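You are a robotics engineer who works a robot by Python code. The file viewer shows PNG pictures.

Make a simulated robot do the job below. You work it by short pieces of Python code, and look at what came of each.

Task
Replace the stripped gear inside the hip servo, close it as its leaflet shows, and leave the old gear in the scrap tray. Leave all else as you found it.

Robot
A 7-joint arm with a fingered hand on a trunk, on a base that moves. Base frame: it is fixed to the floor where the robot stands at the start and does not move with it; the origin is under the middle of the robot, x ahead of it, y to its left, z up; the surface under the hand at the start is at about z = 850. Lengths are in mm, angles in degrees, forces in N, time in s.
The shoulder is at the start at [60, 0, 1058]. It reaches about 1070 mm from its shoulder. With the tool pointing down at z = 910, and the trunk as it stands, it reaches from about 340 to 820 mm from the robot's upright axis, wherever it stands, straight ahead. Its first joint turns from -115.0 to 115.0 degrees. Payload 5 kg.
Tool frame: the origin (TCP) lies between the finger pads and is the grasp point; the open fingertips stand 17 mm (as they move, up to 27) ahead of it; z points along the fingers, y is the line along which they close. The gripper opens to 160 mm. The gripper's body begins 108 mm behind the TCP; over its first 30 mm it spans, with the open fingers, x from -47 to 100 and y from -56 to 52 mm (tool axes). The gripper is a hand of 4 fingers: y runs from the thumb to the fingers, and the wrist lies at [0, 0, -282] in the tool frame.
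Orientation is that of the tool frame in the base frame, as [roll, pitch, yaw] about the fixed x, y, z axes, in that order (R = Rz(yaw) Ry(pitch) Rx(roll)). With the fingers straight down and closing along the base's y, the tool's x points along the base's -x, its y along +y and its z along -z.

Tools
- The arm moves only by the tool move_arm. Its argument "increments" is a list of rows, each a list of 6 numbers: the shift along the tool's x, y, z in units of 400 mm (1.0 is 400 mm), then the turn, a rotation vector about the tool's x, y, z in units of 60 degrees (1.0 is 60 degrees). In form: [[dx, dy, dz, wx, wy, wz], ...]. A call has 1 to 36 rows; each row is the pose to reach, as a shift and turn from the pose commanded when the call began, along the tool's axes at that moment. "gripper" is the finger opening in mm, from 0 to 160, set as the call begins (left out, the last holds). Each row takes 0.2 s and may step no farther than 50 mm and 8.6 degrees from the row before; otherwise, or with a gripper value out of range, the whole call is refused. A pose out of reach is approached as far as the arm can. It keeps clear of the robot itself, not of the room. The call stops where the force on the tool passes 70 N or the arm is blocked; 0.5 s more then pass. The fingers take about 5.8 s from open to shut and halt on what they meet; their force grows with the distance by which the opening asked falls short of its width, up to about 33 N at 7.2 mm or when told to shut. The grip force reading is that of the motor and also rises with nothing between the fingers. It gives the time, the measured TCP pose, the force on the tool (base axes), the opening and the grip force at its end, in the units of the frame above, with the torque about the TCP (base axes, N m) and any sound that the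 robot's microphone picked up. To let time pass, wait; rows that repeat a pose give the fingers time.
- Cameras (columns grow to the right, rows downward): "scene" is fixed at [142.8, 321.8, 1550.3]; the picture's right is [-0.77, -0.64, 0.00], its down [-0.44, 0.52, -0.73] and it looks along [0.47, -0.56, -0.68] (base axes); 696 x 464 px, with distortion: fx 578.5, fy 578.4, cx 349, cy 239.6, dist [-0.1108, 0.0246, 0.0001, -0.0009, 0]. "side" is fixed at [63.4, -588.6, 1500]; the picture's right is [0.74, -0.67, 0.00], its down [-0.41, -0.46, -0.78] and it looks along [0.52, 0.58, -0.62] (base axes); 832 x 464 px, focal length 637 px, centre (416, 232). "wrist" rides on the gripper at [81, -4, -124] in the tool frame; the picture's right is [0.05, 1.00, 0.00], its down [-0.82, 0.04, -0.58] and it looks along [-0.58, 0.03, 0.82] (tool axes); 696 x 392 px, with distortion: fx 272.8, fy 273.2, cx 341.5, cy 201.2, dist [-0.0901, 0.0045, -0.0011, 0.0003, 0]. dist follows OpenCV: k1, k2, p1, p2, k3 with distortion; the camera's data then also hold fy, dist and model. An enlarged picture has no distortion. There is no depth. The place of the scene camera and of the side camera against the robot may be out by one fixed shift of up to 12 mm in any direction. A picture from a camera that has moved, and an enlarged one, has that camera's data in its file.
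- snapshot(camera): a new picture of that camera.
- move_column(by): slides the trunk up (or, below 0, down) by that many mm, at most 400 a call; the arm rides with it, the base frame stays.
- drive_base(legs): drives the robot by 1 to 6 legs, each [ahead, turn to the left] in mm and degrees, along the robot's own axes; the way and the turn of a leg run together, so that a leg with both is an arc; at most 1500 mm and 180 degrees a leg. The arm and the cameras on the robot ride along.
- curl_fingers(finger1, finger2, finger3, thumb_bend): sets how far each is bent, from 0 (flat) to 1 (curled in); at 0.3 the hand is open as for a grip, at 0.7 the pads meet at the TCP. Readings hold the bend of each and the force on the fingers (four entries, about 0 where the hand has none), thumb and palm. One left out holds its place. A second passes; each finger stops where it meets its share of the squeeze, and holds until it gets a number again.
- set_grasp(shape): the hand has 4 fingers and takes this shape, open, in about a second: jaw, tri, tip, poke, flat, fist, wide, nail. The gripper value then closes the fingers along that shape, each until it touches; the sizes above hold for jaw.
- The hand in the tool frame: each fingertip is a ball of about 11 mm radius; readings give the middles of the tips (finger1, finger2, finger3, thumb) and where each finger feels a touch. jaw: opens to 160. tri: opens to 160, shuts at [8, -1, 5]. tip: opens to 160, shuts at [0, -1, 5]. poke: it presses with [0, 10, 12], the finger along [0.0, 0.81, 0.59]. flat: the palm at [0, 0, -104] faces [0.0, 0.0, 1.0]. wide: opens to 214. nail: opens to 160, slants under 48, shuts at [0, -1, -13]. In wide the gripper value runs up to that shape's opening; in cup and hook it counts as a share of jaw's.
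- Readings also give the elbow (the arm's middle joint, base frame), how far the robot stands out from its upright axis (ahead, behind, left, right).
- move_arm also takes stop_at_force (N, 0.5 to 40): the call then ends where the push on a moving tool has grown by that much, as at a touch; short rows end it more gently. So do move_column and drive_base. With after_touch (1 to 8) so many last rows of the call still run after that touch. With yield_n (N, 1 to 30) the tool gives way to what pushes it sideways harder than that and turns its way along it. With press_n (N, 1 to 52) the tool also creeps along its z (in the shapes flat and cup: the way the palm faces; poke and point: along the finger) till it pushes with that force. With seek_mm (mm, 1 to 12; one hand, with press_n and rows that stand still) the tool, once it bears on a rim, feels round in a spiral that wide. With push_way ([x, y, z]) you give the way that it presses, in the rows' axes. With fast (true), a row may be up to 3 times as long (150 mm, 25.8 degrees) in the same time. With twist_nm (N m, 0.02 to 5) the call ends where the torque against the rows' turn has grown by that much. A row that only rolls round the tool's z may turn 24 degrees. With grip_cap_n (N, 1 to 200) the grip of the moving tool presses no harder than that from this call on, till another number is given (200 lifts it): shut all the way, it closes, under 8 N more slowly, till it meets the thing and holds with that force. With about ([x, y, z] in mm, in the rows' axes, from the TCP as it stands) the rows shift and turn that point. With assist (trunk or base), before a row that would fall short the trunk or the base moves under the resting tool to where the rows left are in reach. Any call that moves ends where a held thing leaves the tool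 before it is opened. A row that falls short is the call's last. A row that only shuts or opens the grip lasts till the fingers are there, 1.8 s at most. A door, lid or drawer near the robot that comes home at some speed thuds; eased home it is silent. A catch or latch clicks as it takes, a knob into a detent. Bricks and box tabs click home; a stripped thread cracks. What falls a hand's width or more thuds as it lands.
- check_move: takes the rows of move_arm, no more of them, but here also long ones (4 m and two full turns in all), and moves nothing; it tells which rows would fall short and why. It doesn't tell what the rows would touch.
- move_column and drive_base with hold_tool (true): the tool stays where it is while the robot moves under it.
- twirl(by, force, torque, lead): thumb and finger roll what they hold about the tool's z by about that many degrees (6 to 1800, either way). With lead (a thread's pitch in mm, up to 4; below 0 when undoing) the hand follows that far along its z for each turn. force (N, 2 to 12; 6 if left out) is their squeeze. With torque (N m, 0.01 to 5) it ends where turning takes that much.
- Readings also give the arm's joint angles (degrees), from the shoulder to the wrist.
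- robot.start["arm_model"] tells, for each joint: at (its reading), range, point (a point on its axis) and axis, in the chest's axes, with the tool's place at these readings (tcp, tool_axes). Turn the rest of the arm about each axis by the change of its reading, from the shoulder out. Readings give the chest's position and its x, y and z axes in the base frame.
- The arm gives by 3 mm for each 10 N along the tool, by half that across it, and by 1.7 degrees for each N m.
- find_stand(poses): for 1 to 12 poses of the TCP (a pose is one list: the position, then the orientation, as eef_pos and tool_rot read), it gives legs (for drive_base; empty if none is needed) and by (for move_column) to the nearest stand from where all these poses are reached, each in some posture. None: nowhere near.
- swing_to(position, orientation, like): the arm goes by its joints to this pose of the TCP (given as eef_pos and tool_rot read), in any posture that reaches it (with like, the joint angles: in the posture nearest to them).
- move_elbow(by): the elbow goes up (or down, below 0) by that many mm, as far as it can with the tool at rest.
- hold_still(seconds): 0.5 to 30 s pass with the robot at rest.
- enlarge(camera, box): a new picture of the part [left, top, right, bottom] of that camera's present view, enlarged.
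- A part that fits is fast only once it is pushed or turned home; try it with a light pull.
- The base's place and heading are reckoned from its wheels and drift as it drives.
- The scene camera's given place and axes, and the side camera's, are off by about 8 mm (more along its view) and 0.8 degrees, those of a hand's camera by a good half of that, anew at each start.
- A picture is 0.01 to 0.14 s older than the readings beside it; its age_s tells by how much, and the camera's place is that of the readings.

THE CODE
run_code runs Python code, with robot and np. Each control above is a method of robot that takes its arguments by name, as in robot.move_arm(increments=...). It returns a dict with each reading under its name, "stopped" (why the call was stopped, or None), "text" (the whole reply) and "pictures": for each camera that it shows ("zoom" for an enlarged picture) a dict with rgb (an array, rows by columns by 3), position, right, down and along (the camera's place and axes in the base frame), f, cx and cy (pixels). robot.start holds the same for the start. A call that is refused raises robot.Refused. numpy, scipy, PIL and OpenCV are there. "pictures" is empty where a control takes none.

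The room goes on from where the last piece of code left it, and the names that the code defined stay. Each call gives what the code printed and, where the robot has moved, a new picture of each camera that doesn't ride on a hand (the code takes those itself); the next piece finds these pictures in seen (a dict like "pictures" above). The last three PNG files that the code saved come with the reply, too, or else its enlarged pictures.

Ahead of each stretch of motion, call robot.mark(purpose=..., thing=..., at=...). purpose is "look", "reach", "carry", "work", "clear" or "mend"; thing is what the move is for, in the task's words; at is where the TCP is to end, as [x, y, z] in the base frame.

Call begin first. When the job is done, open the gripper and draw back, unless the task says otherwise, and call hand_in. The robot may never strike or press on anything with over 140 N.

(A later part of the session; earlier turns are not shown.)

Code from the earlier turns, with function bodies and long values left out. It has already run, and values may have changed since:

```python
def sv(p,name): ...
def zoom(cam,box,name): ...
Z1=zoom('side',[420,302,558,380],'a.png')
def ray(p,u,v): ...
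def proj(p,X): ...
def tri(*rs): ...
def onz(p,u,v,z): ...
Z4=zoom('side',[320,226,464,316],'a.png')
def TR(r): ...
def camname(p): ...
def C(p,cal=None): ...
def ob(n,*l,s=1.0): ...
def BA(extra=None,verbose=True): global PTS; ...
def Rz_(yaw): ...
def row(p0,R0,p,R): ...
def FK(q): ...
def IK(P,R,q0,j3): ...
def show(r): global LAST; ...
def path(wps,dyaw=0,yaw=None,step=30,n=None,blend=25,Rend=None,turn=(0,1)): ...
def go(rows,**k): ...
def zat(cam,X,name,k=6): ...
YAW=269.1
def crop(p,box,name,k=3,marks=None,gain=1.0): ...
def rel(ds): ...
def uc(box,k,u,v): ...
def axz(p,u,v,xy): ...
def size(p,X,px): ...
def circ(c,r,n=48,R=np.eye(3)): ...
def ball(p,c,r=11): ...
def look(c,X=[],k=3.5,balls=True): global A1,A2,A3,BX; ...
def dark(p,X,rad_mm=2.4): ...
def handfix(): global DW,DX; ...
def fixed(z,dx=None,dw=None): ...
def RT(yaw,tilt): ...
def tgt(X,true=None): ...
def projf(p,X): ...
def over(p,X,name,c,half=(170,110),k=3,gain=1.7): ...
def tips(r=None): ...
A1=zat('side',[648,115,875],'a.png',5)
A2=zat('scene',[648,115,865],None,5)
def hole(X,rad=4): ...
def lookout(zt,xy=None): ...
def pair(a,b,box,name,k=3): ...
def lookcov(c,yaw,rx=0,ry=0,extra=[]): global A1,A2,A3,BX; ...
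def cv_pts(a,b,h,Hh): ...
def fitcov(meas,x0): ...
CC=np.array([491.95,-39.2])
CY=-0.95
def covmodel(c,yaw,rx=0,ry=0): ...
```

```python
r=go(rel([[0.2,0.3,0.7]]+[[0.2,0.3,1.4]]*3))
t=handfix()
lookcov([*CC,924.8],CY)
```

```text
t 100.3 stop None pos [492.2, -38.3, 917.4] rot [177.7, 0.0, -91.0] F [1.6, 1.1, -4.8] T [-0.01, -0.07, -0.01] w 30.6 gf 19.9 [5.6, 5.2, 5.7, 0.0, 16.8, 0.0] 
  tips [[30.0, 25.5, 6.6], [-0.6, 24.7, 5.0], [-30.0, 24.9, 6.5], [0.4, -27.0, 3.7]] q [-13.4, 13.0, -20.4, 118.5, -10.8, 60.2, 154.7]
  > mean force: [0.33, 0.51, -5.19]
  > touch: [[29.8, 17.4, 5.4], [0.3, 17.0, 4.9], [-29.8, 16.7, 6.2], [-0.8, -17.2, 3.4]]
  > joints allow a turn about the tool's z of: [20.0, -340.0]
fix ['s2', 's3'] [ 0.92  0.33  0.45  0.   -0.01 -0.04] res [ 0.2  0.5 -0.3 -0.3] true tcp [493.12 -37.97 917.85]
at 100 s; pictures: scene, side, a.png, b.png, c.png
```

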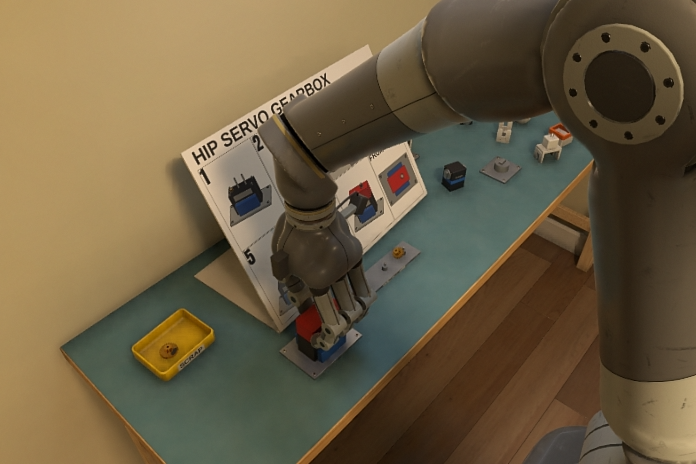

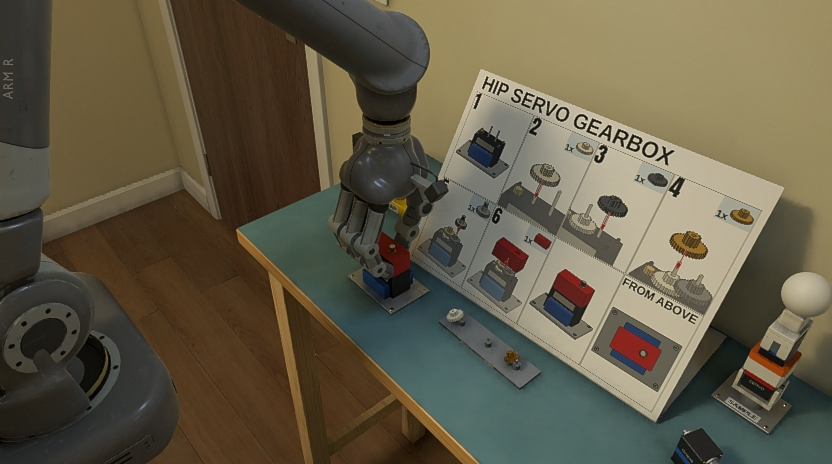

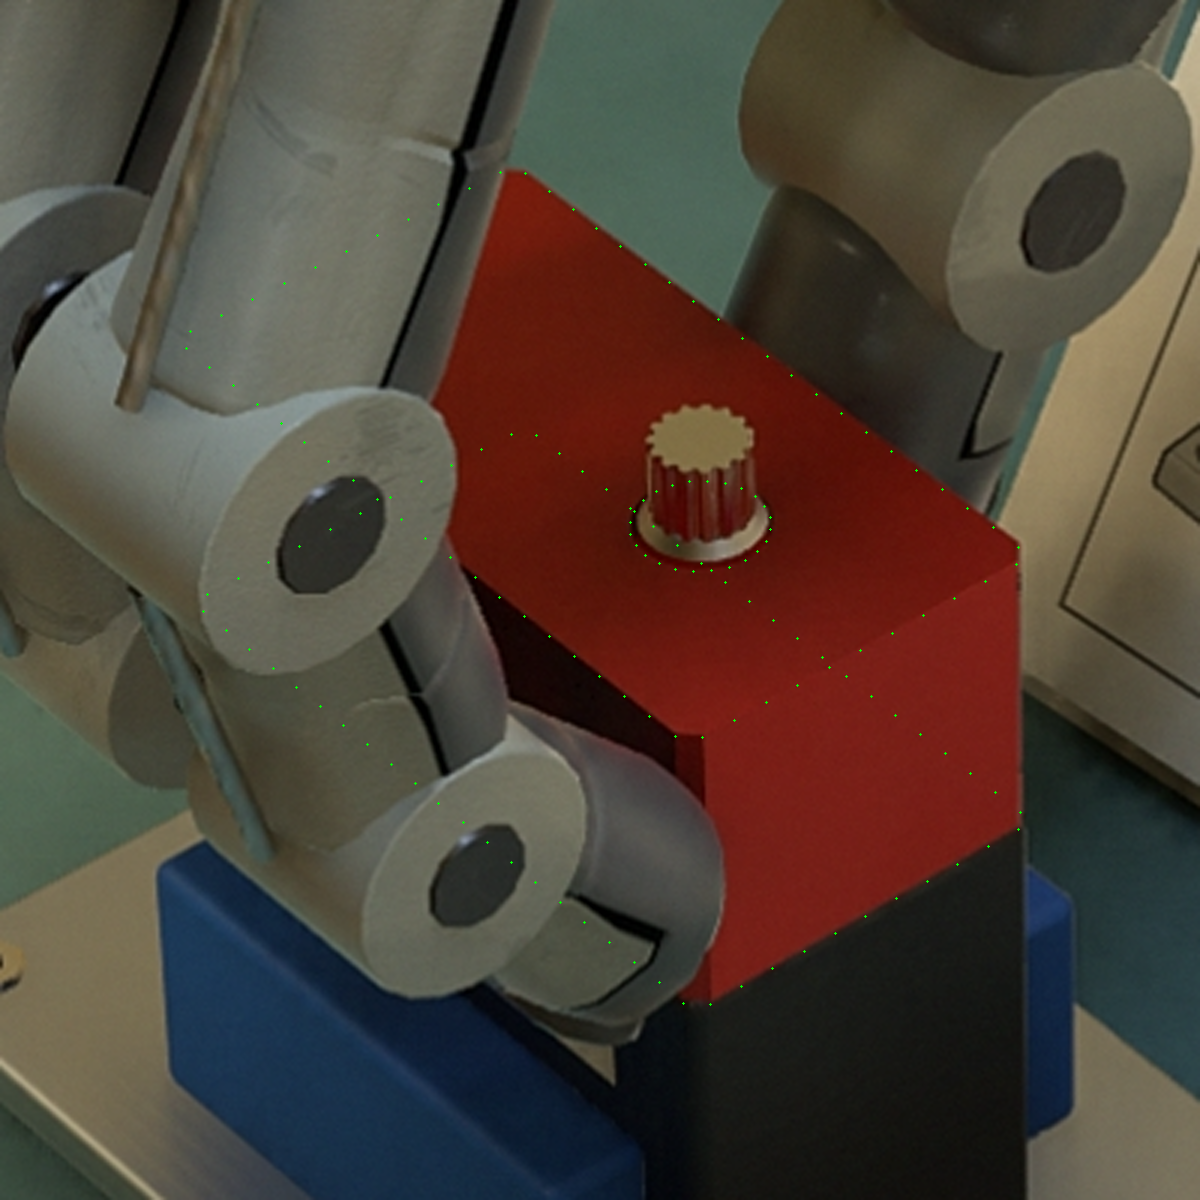

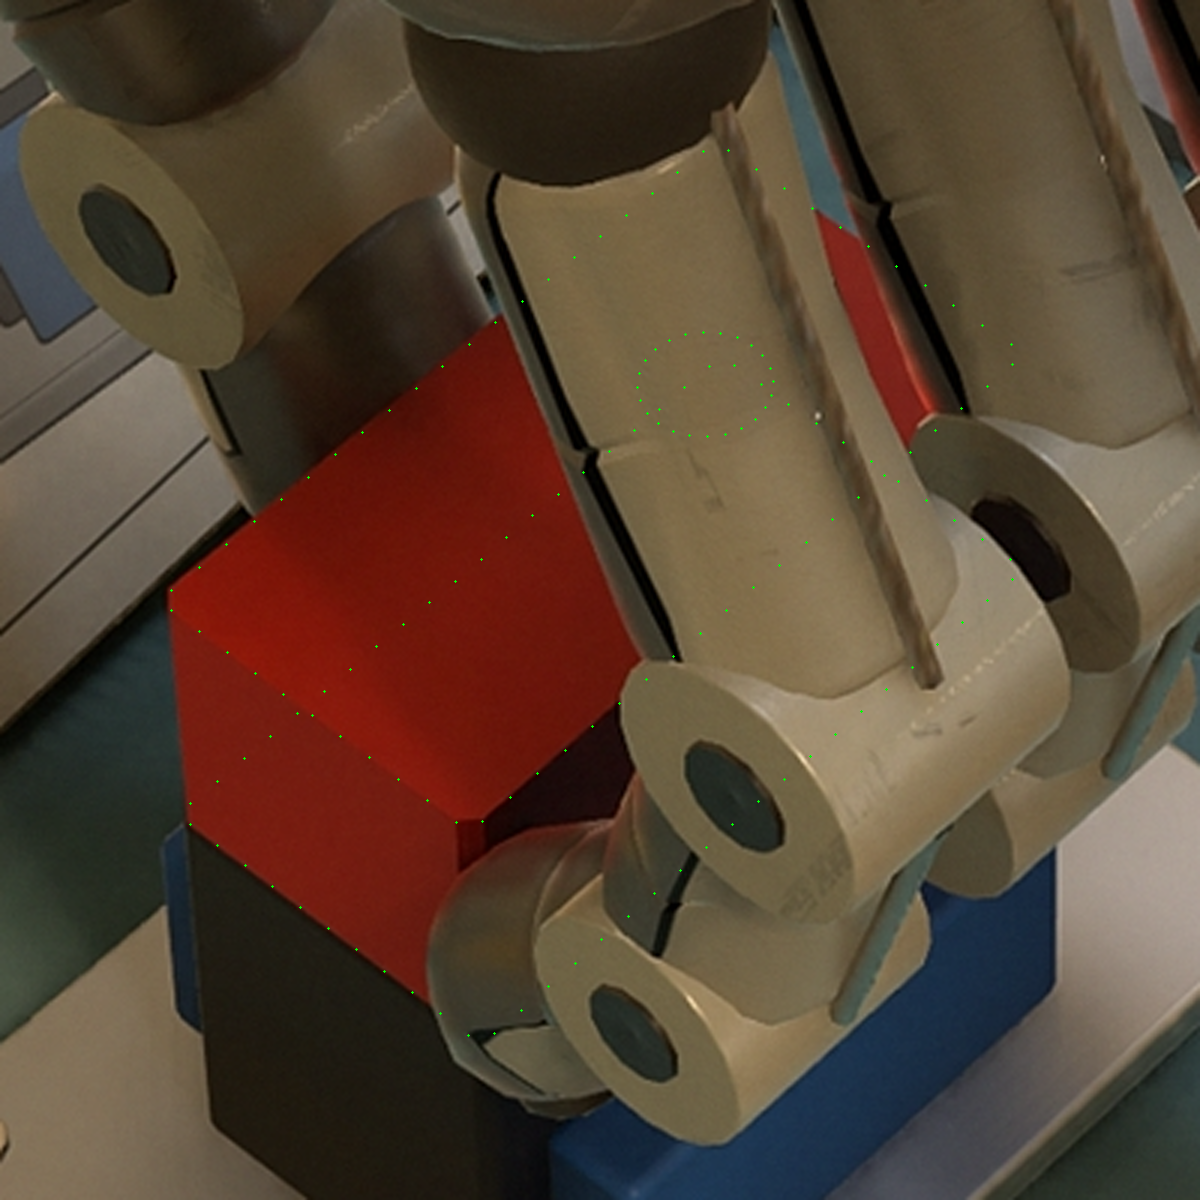

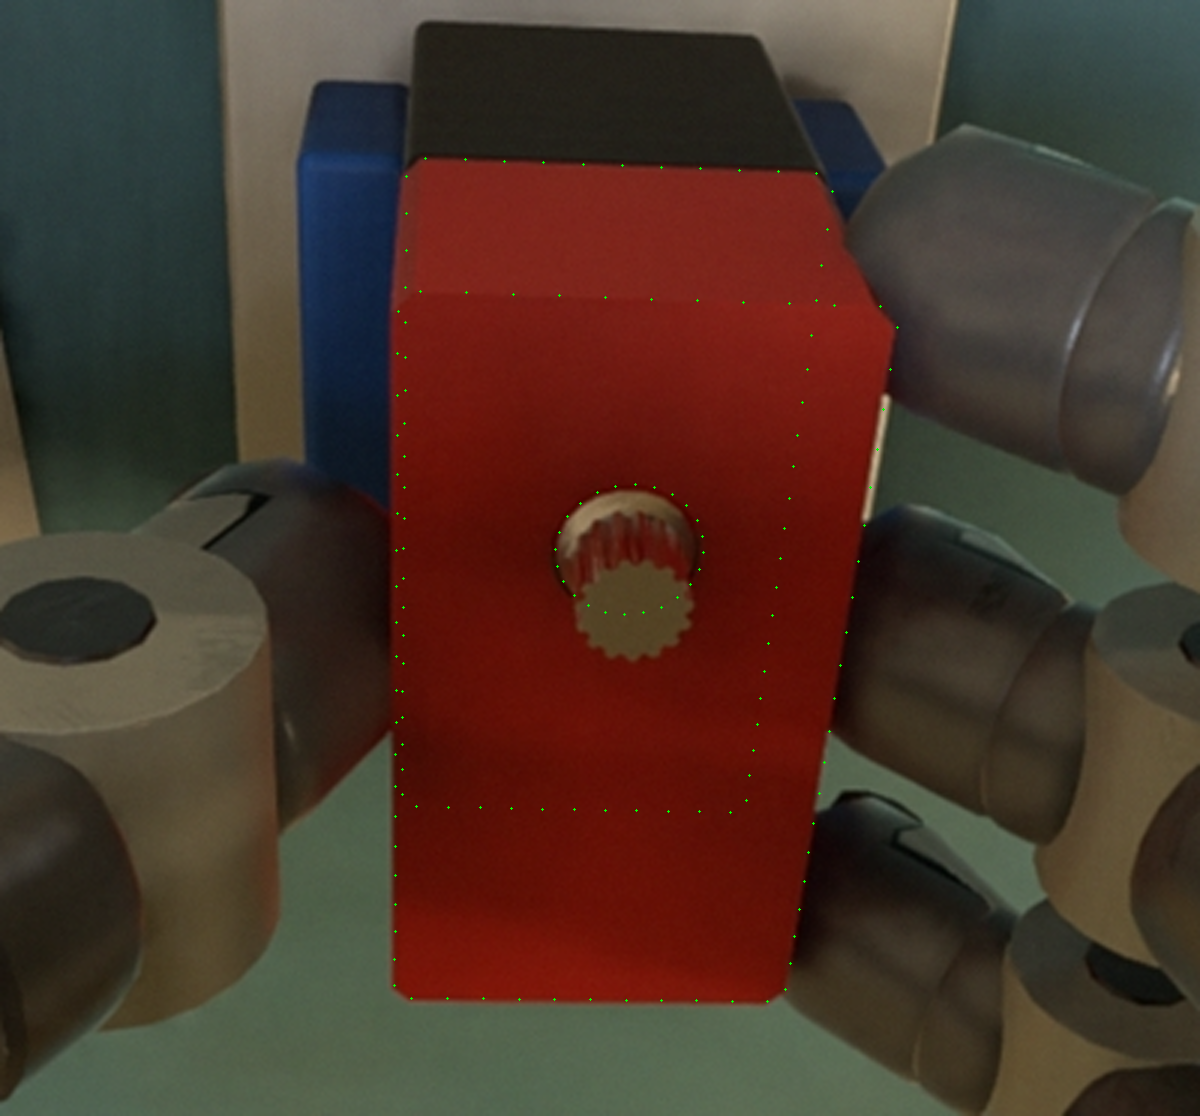

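```python
robot.mark(purpose='clear',thing='cover of the hip servo',at=[485,-30,1075])
r=go(rel([[0,0,-1.2]]),gripper=52)
rows=path([[492,-38.3,975],[485,-30,1075]],yaw=YAW,step=26)
c=robot.check_move(increments=rows)['text'];assert c.startswith('every row'),c
r=go(rows,gripper=100)
F4=zoom('side',[320,226,464,316],'t.png');F1=zoom('side',[420,302,558,380],'t.png');F3=zoom('scene',[260,285,400,385],'t.png')
import os;os.remove('t.png')
pair(Z4,F4,[170,10,620,460],'a.png',k=2);pair(Z1,F1,[100,20,740,460],'b.png',k=1)
zat('scene',[648,112,862],'c.png',5);
```

```text
t 101.0 stop None pos [491.4, -39.6, 919.6] rot [177.9, -0.1, -90.8] F [-0.1, -1.5, 0.5] T [0.0, 0.0, -0.01] w 33.9 gf 0.1 [0.0, 0.0, 0.1, 0.0, 0.2, 0.1] 
  tips [[30.0, 28.4, 6.9], [-0.1, 27.6, 5.8], [-30.4, 27.2, 5.2], [0.3, -29.3, 3.9]] q [-13.3, 13.0, -20.4, 118.5, -10.9, 60.2, 154.7]
  > joints allow a turn about the tool's z of: [20.0, -340.0]
t 103.3 stop None pos [486.8, -31.4, 1074.5] rot [179.6, 0.2, -90.9] F [0.8, -0.4, 0.6] T [0.0, -0.01, 0.02] w 97.5 gf 0.2 [0.1, 0.0, 0.0, 0.0, 0.1, 0.0] 
  tips [[29.5, 59.9, 7.1], [0.2, 59.5, 6.6], [-30.1, 60.2, 5.6], [0.1, -61.8, 5.1]] q [-15.5, 0.6, -19.9, 108.0, -24.3, 85.1, 151.8]
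  > joints allow a turn about the tool's z of: [20.0, -320.0]
5.16 times; it has an f, cx and cy of its own
5.95 times; it has an f, cx and cy of its own
4.53 times; it has an f, cx and cy of its own
at 103 s; pictures: scene, side, a.png, b.png, c.png
```

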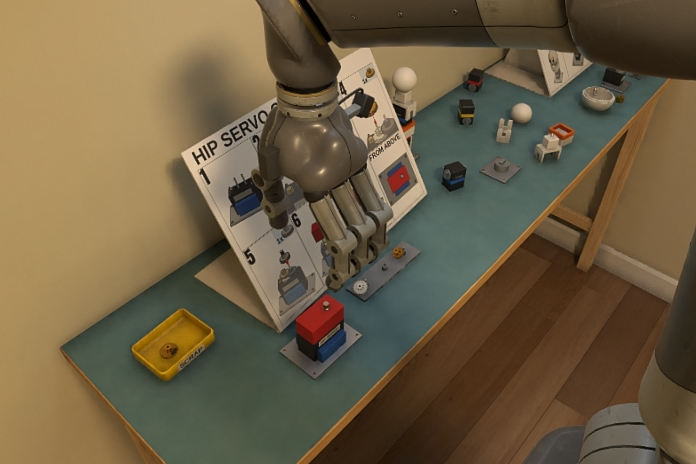

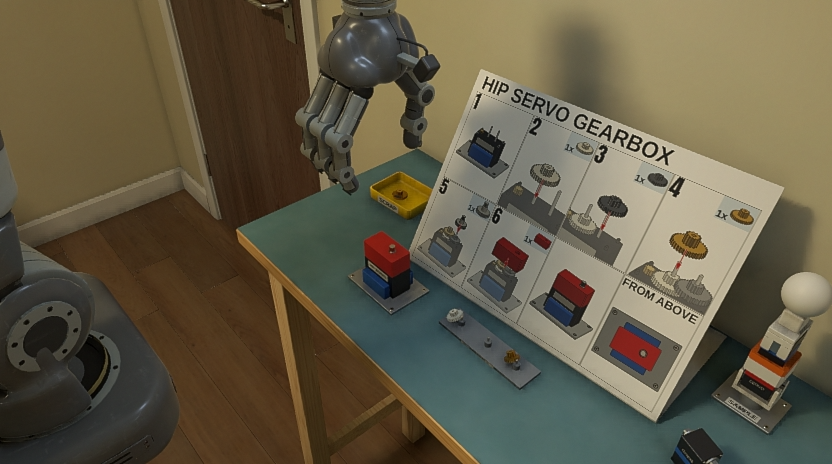

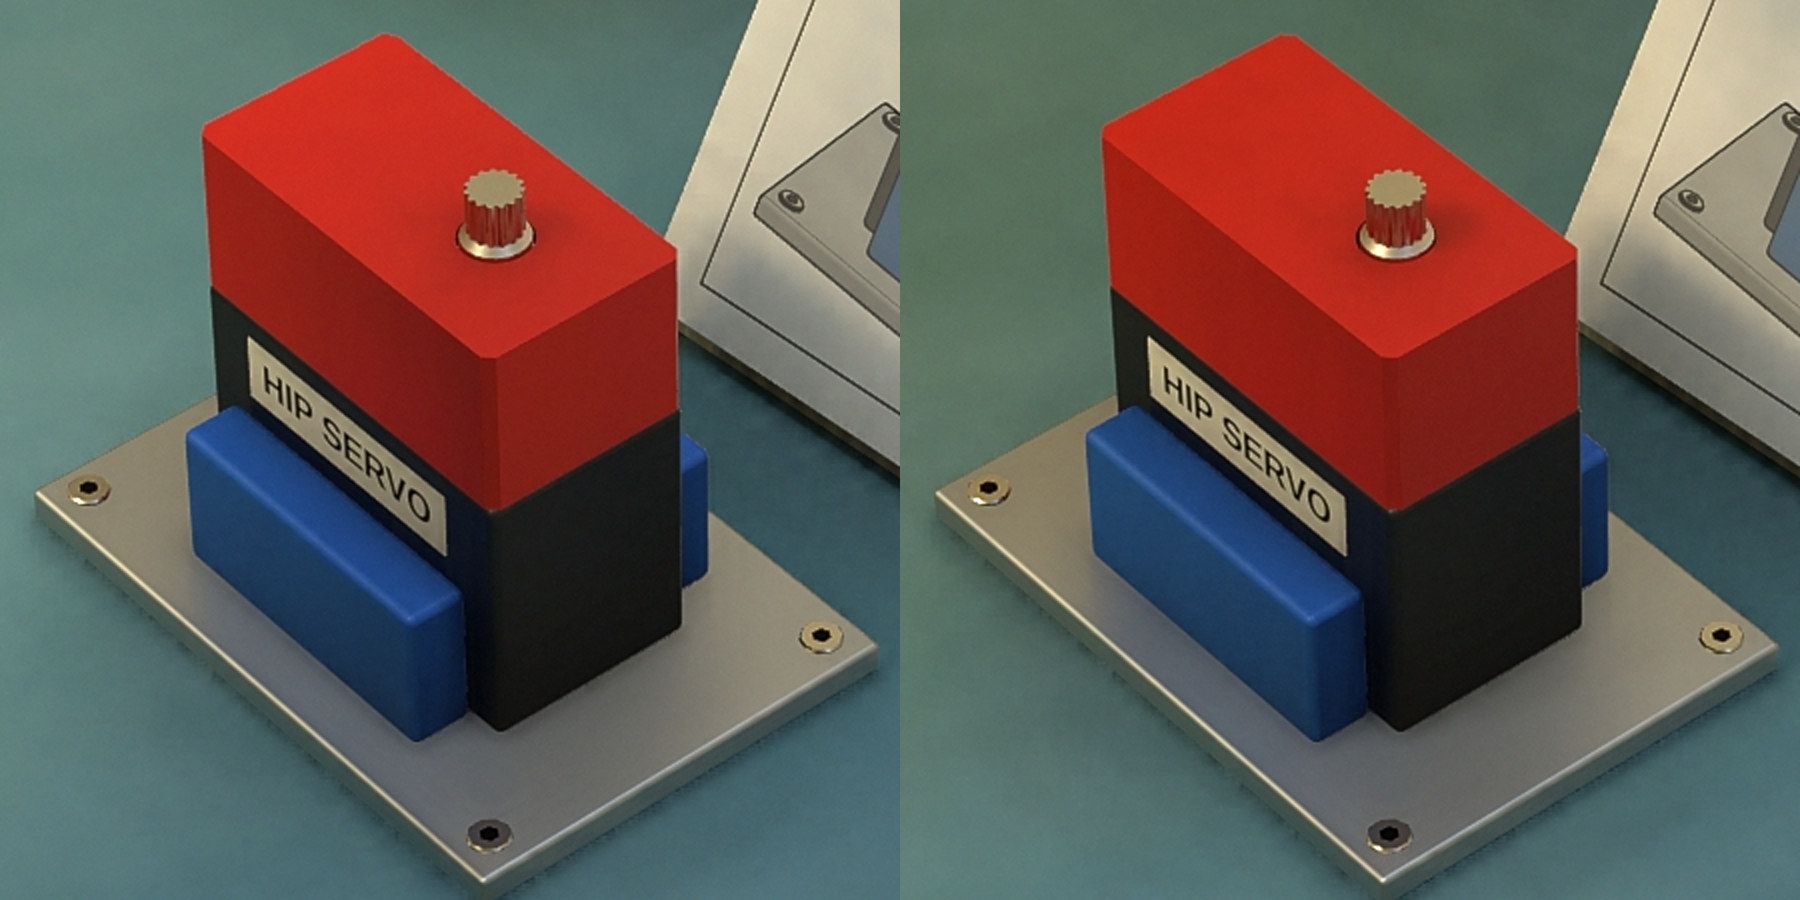

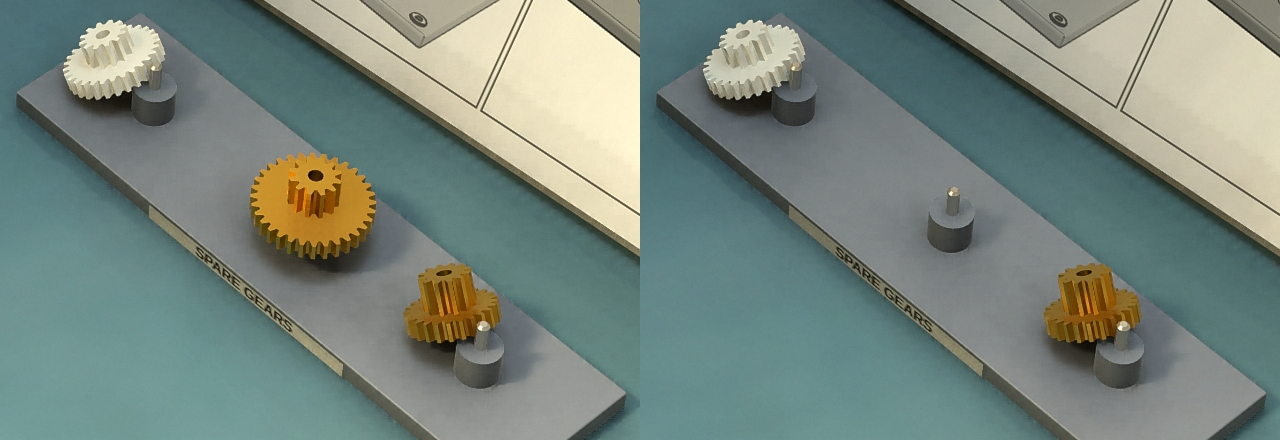

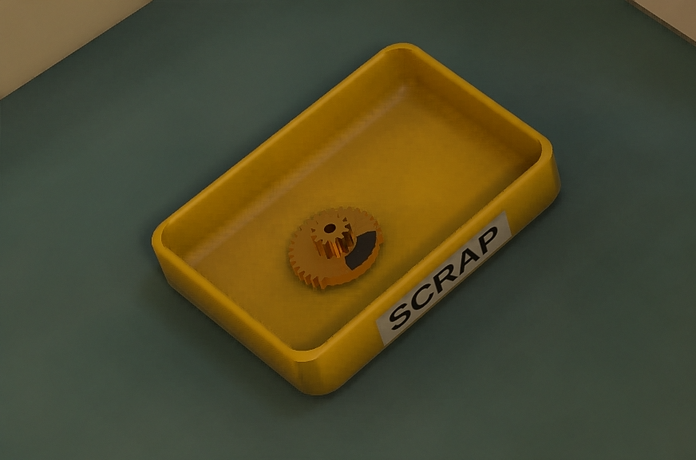

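Request:
hand_in()

```text
Handed in.
```

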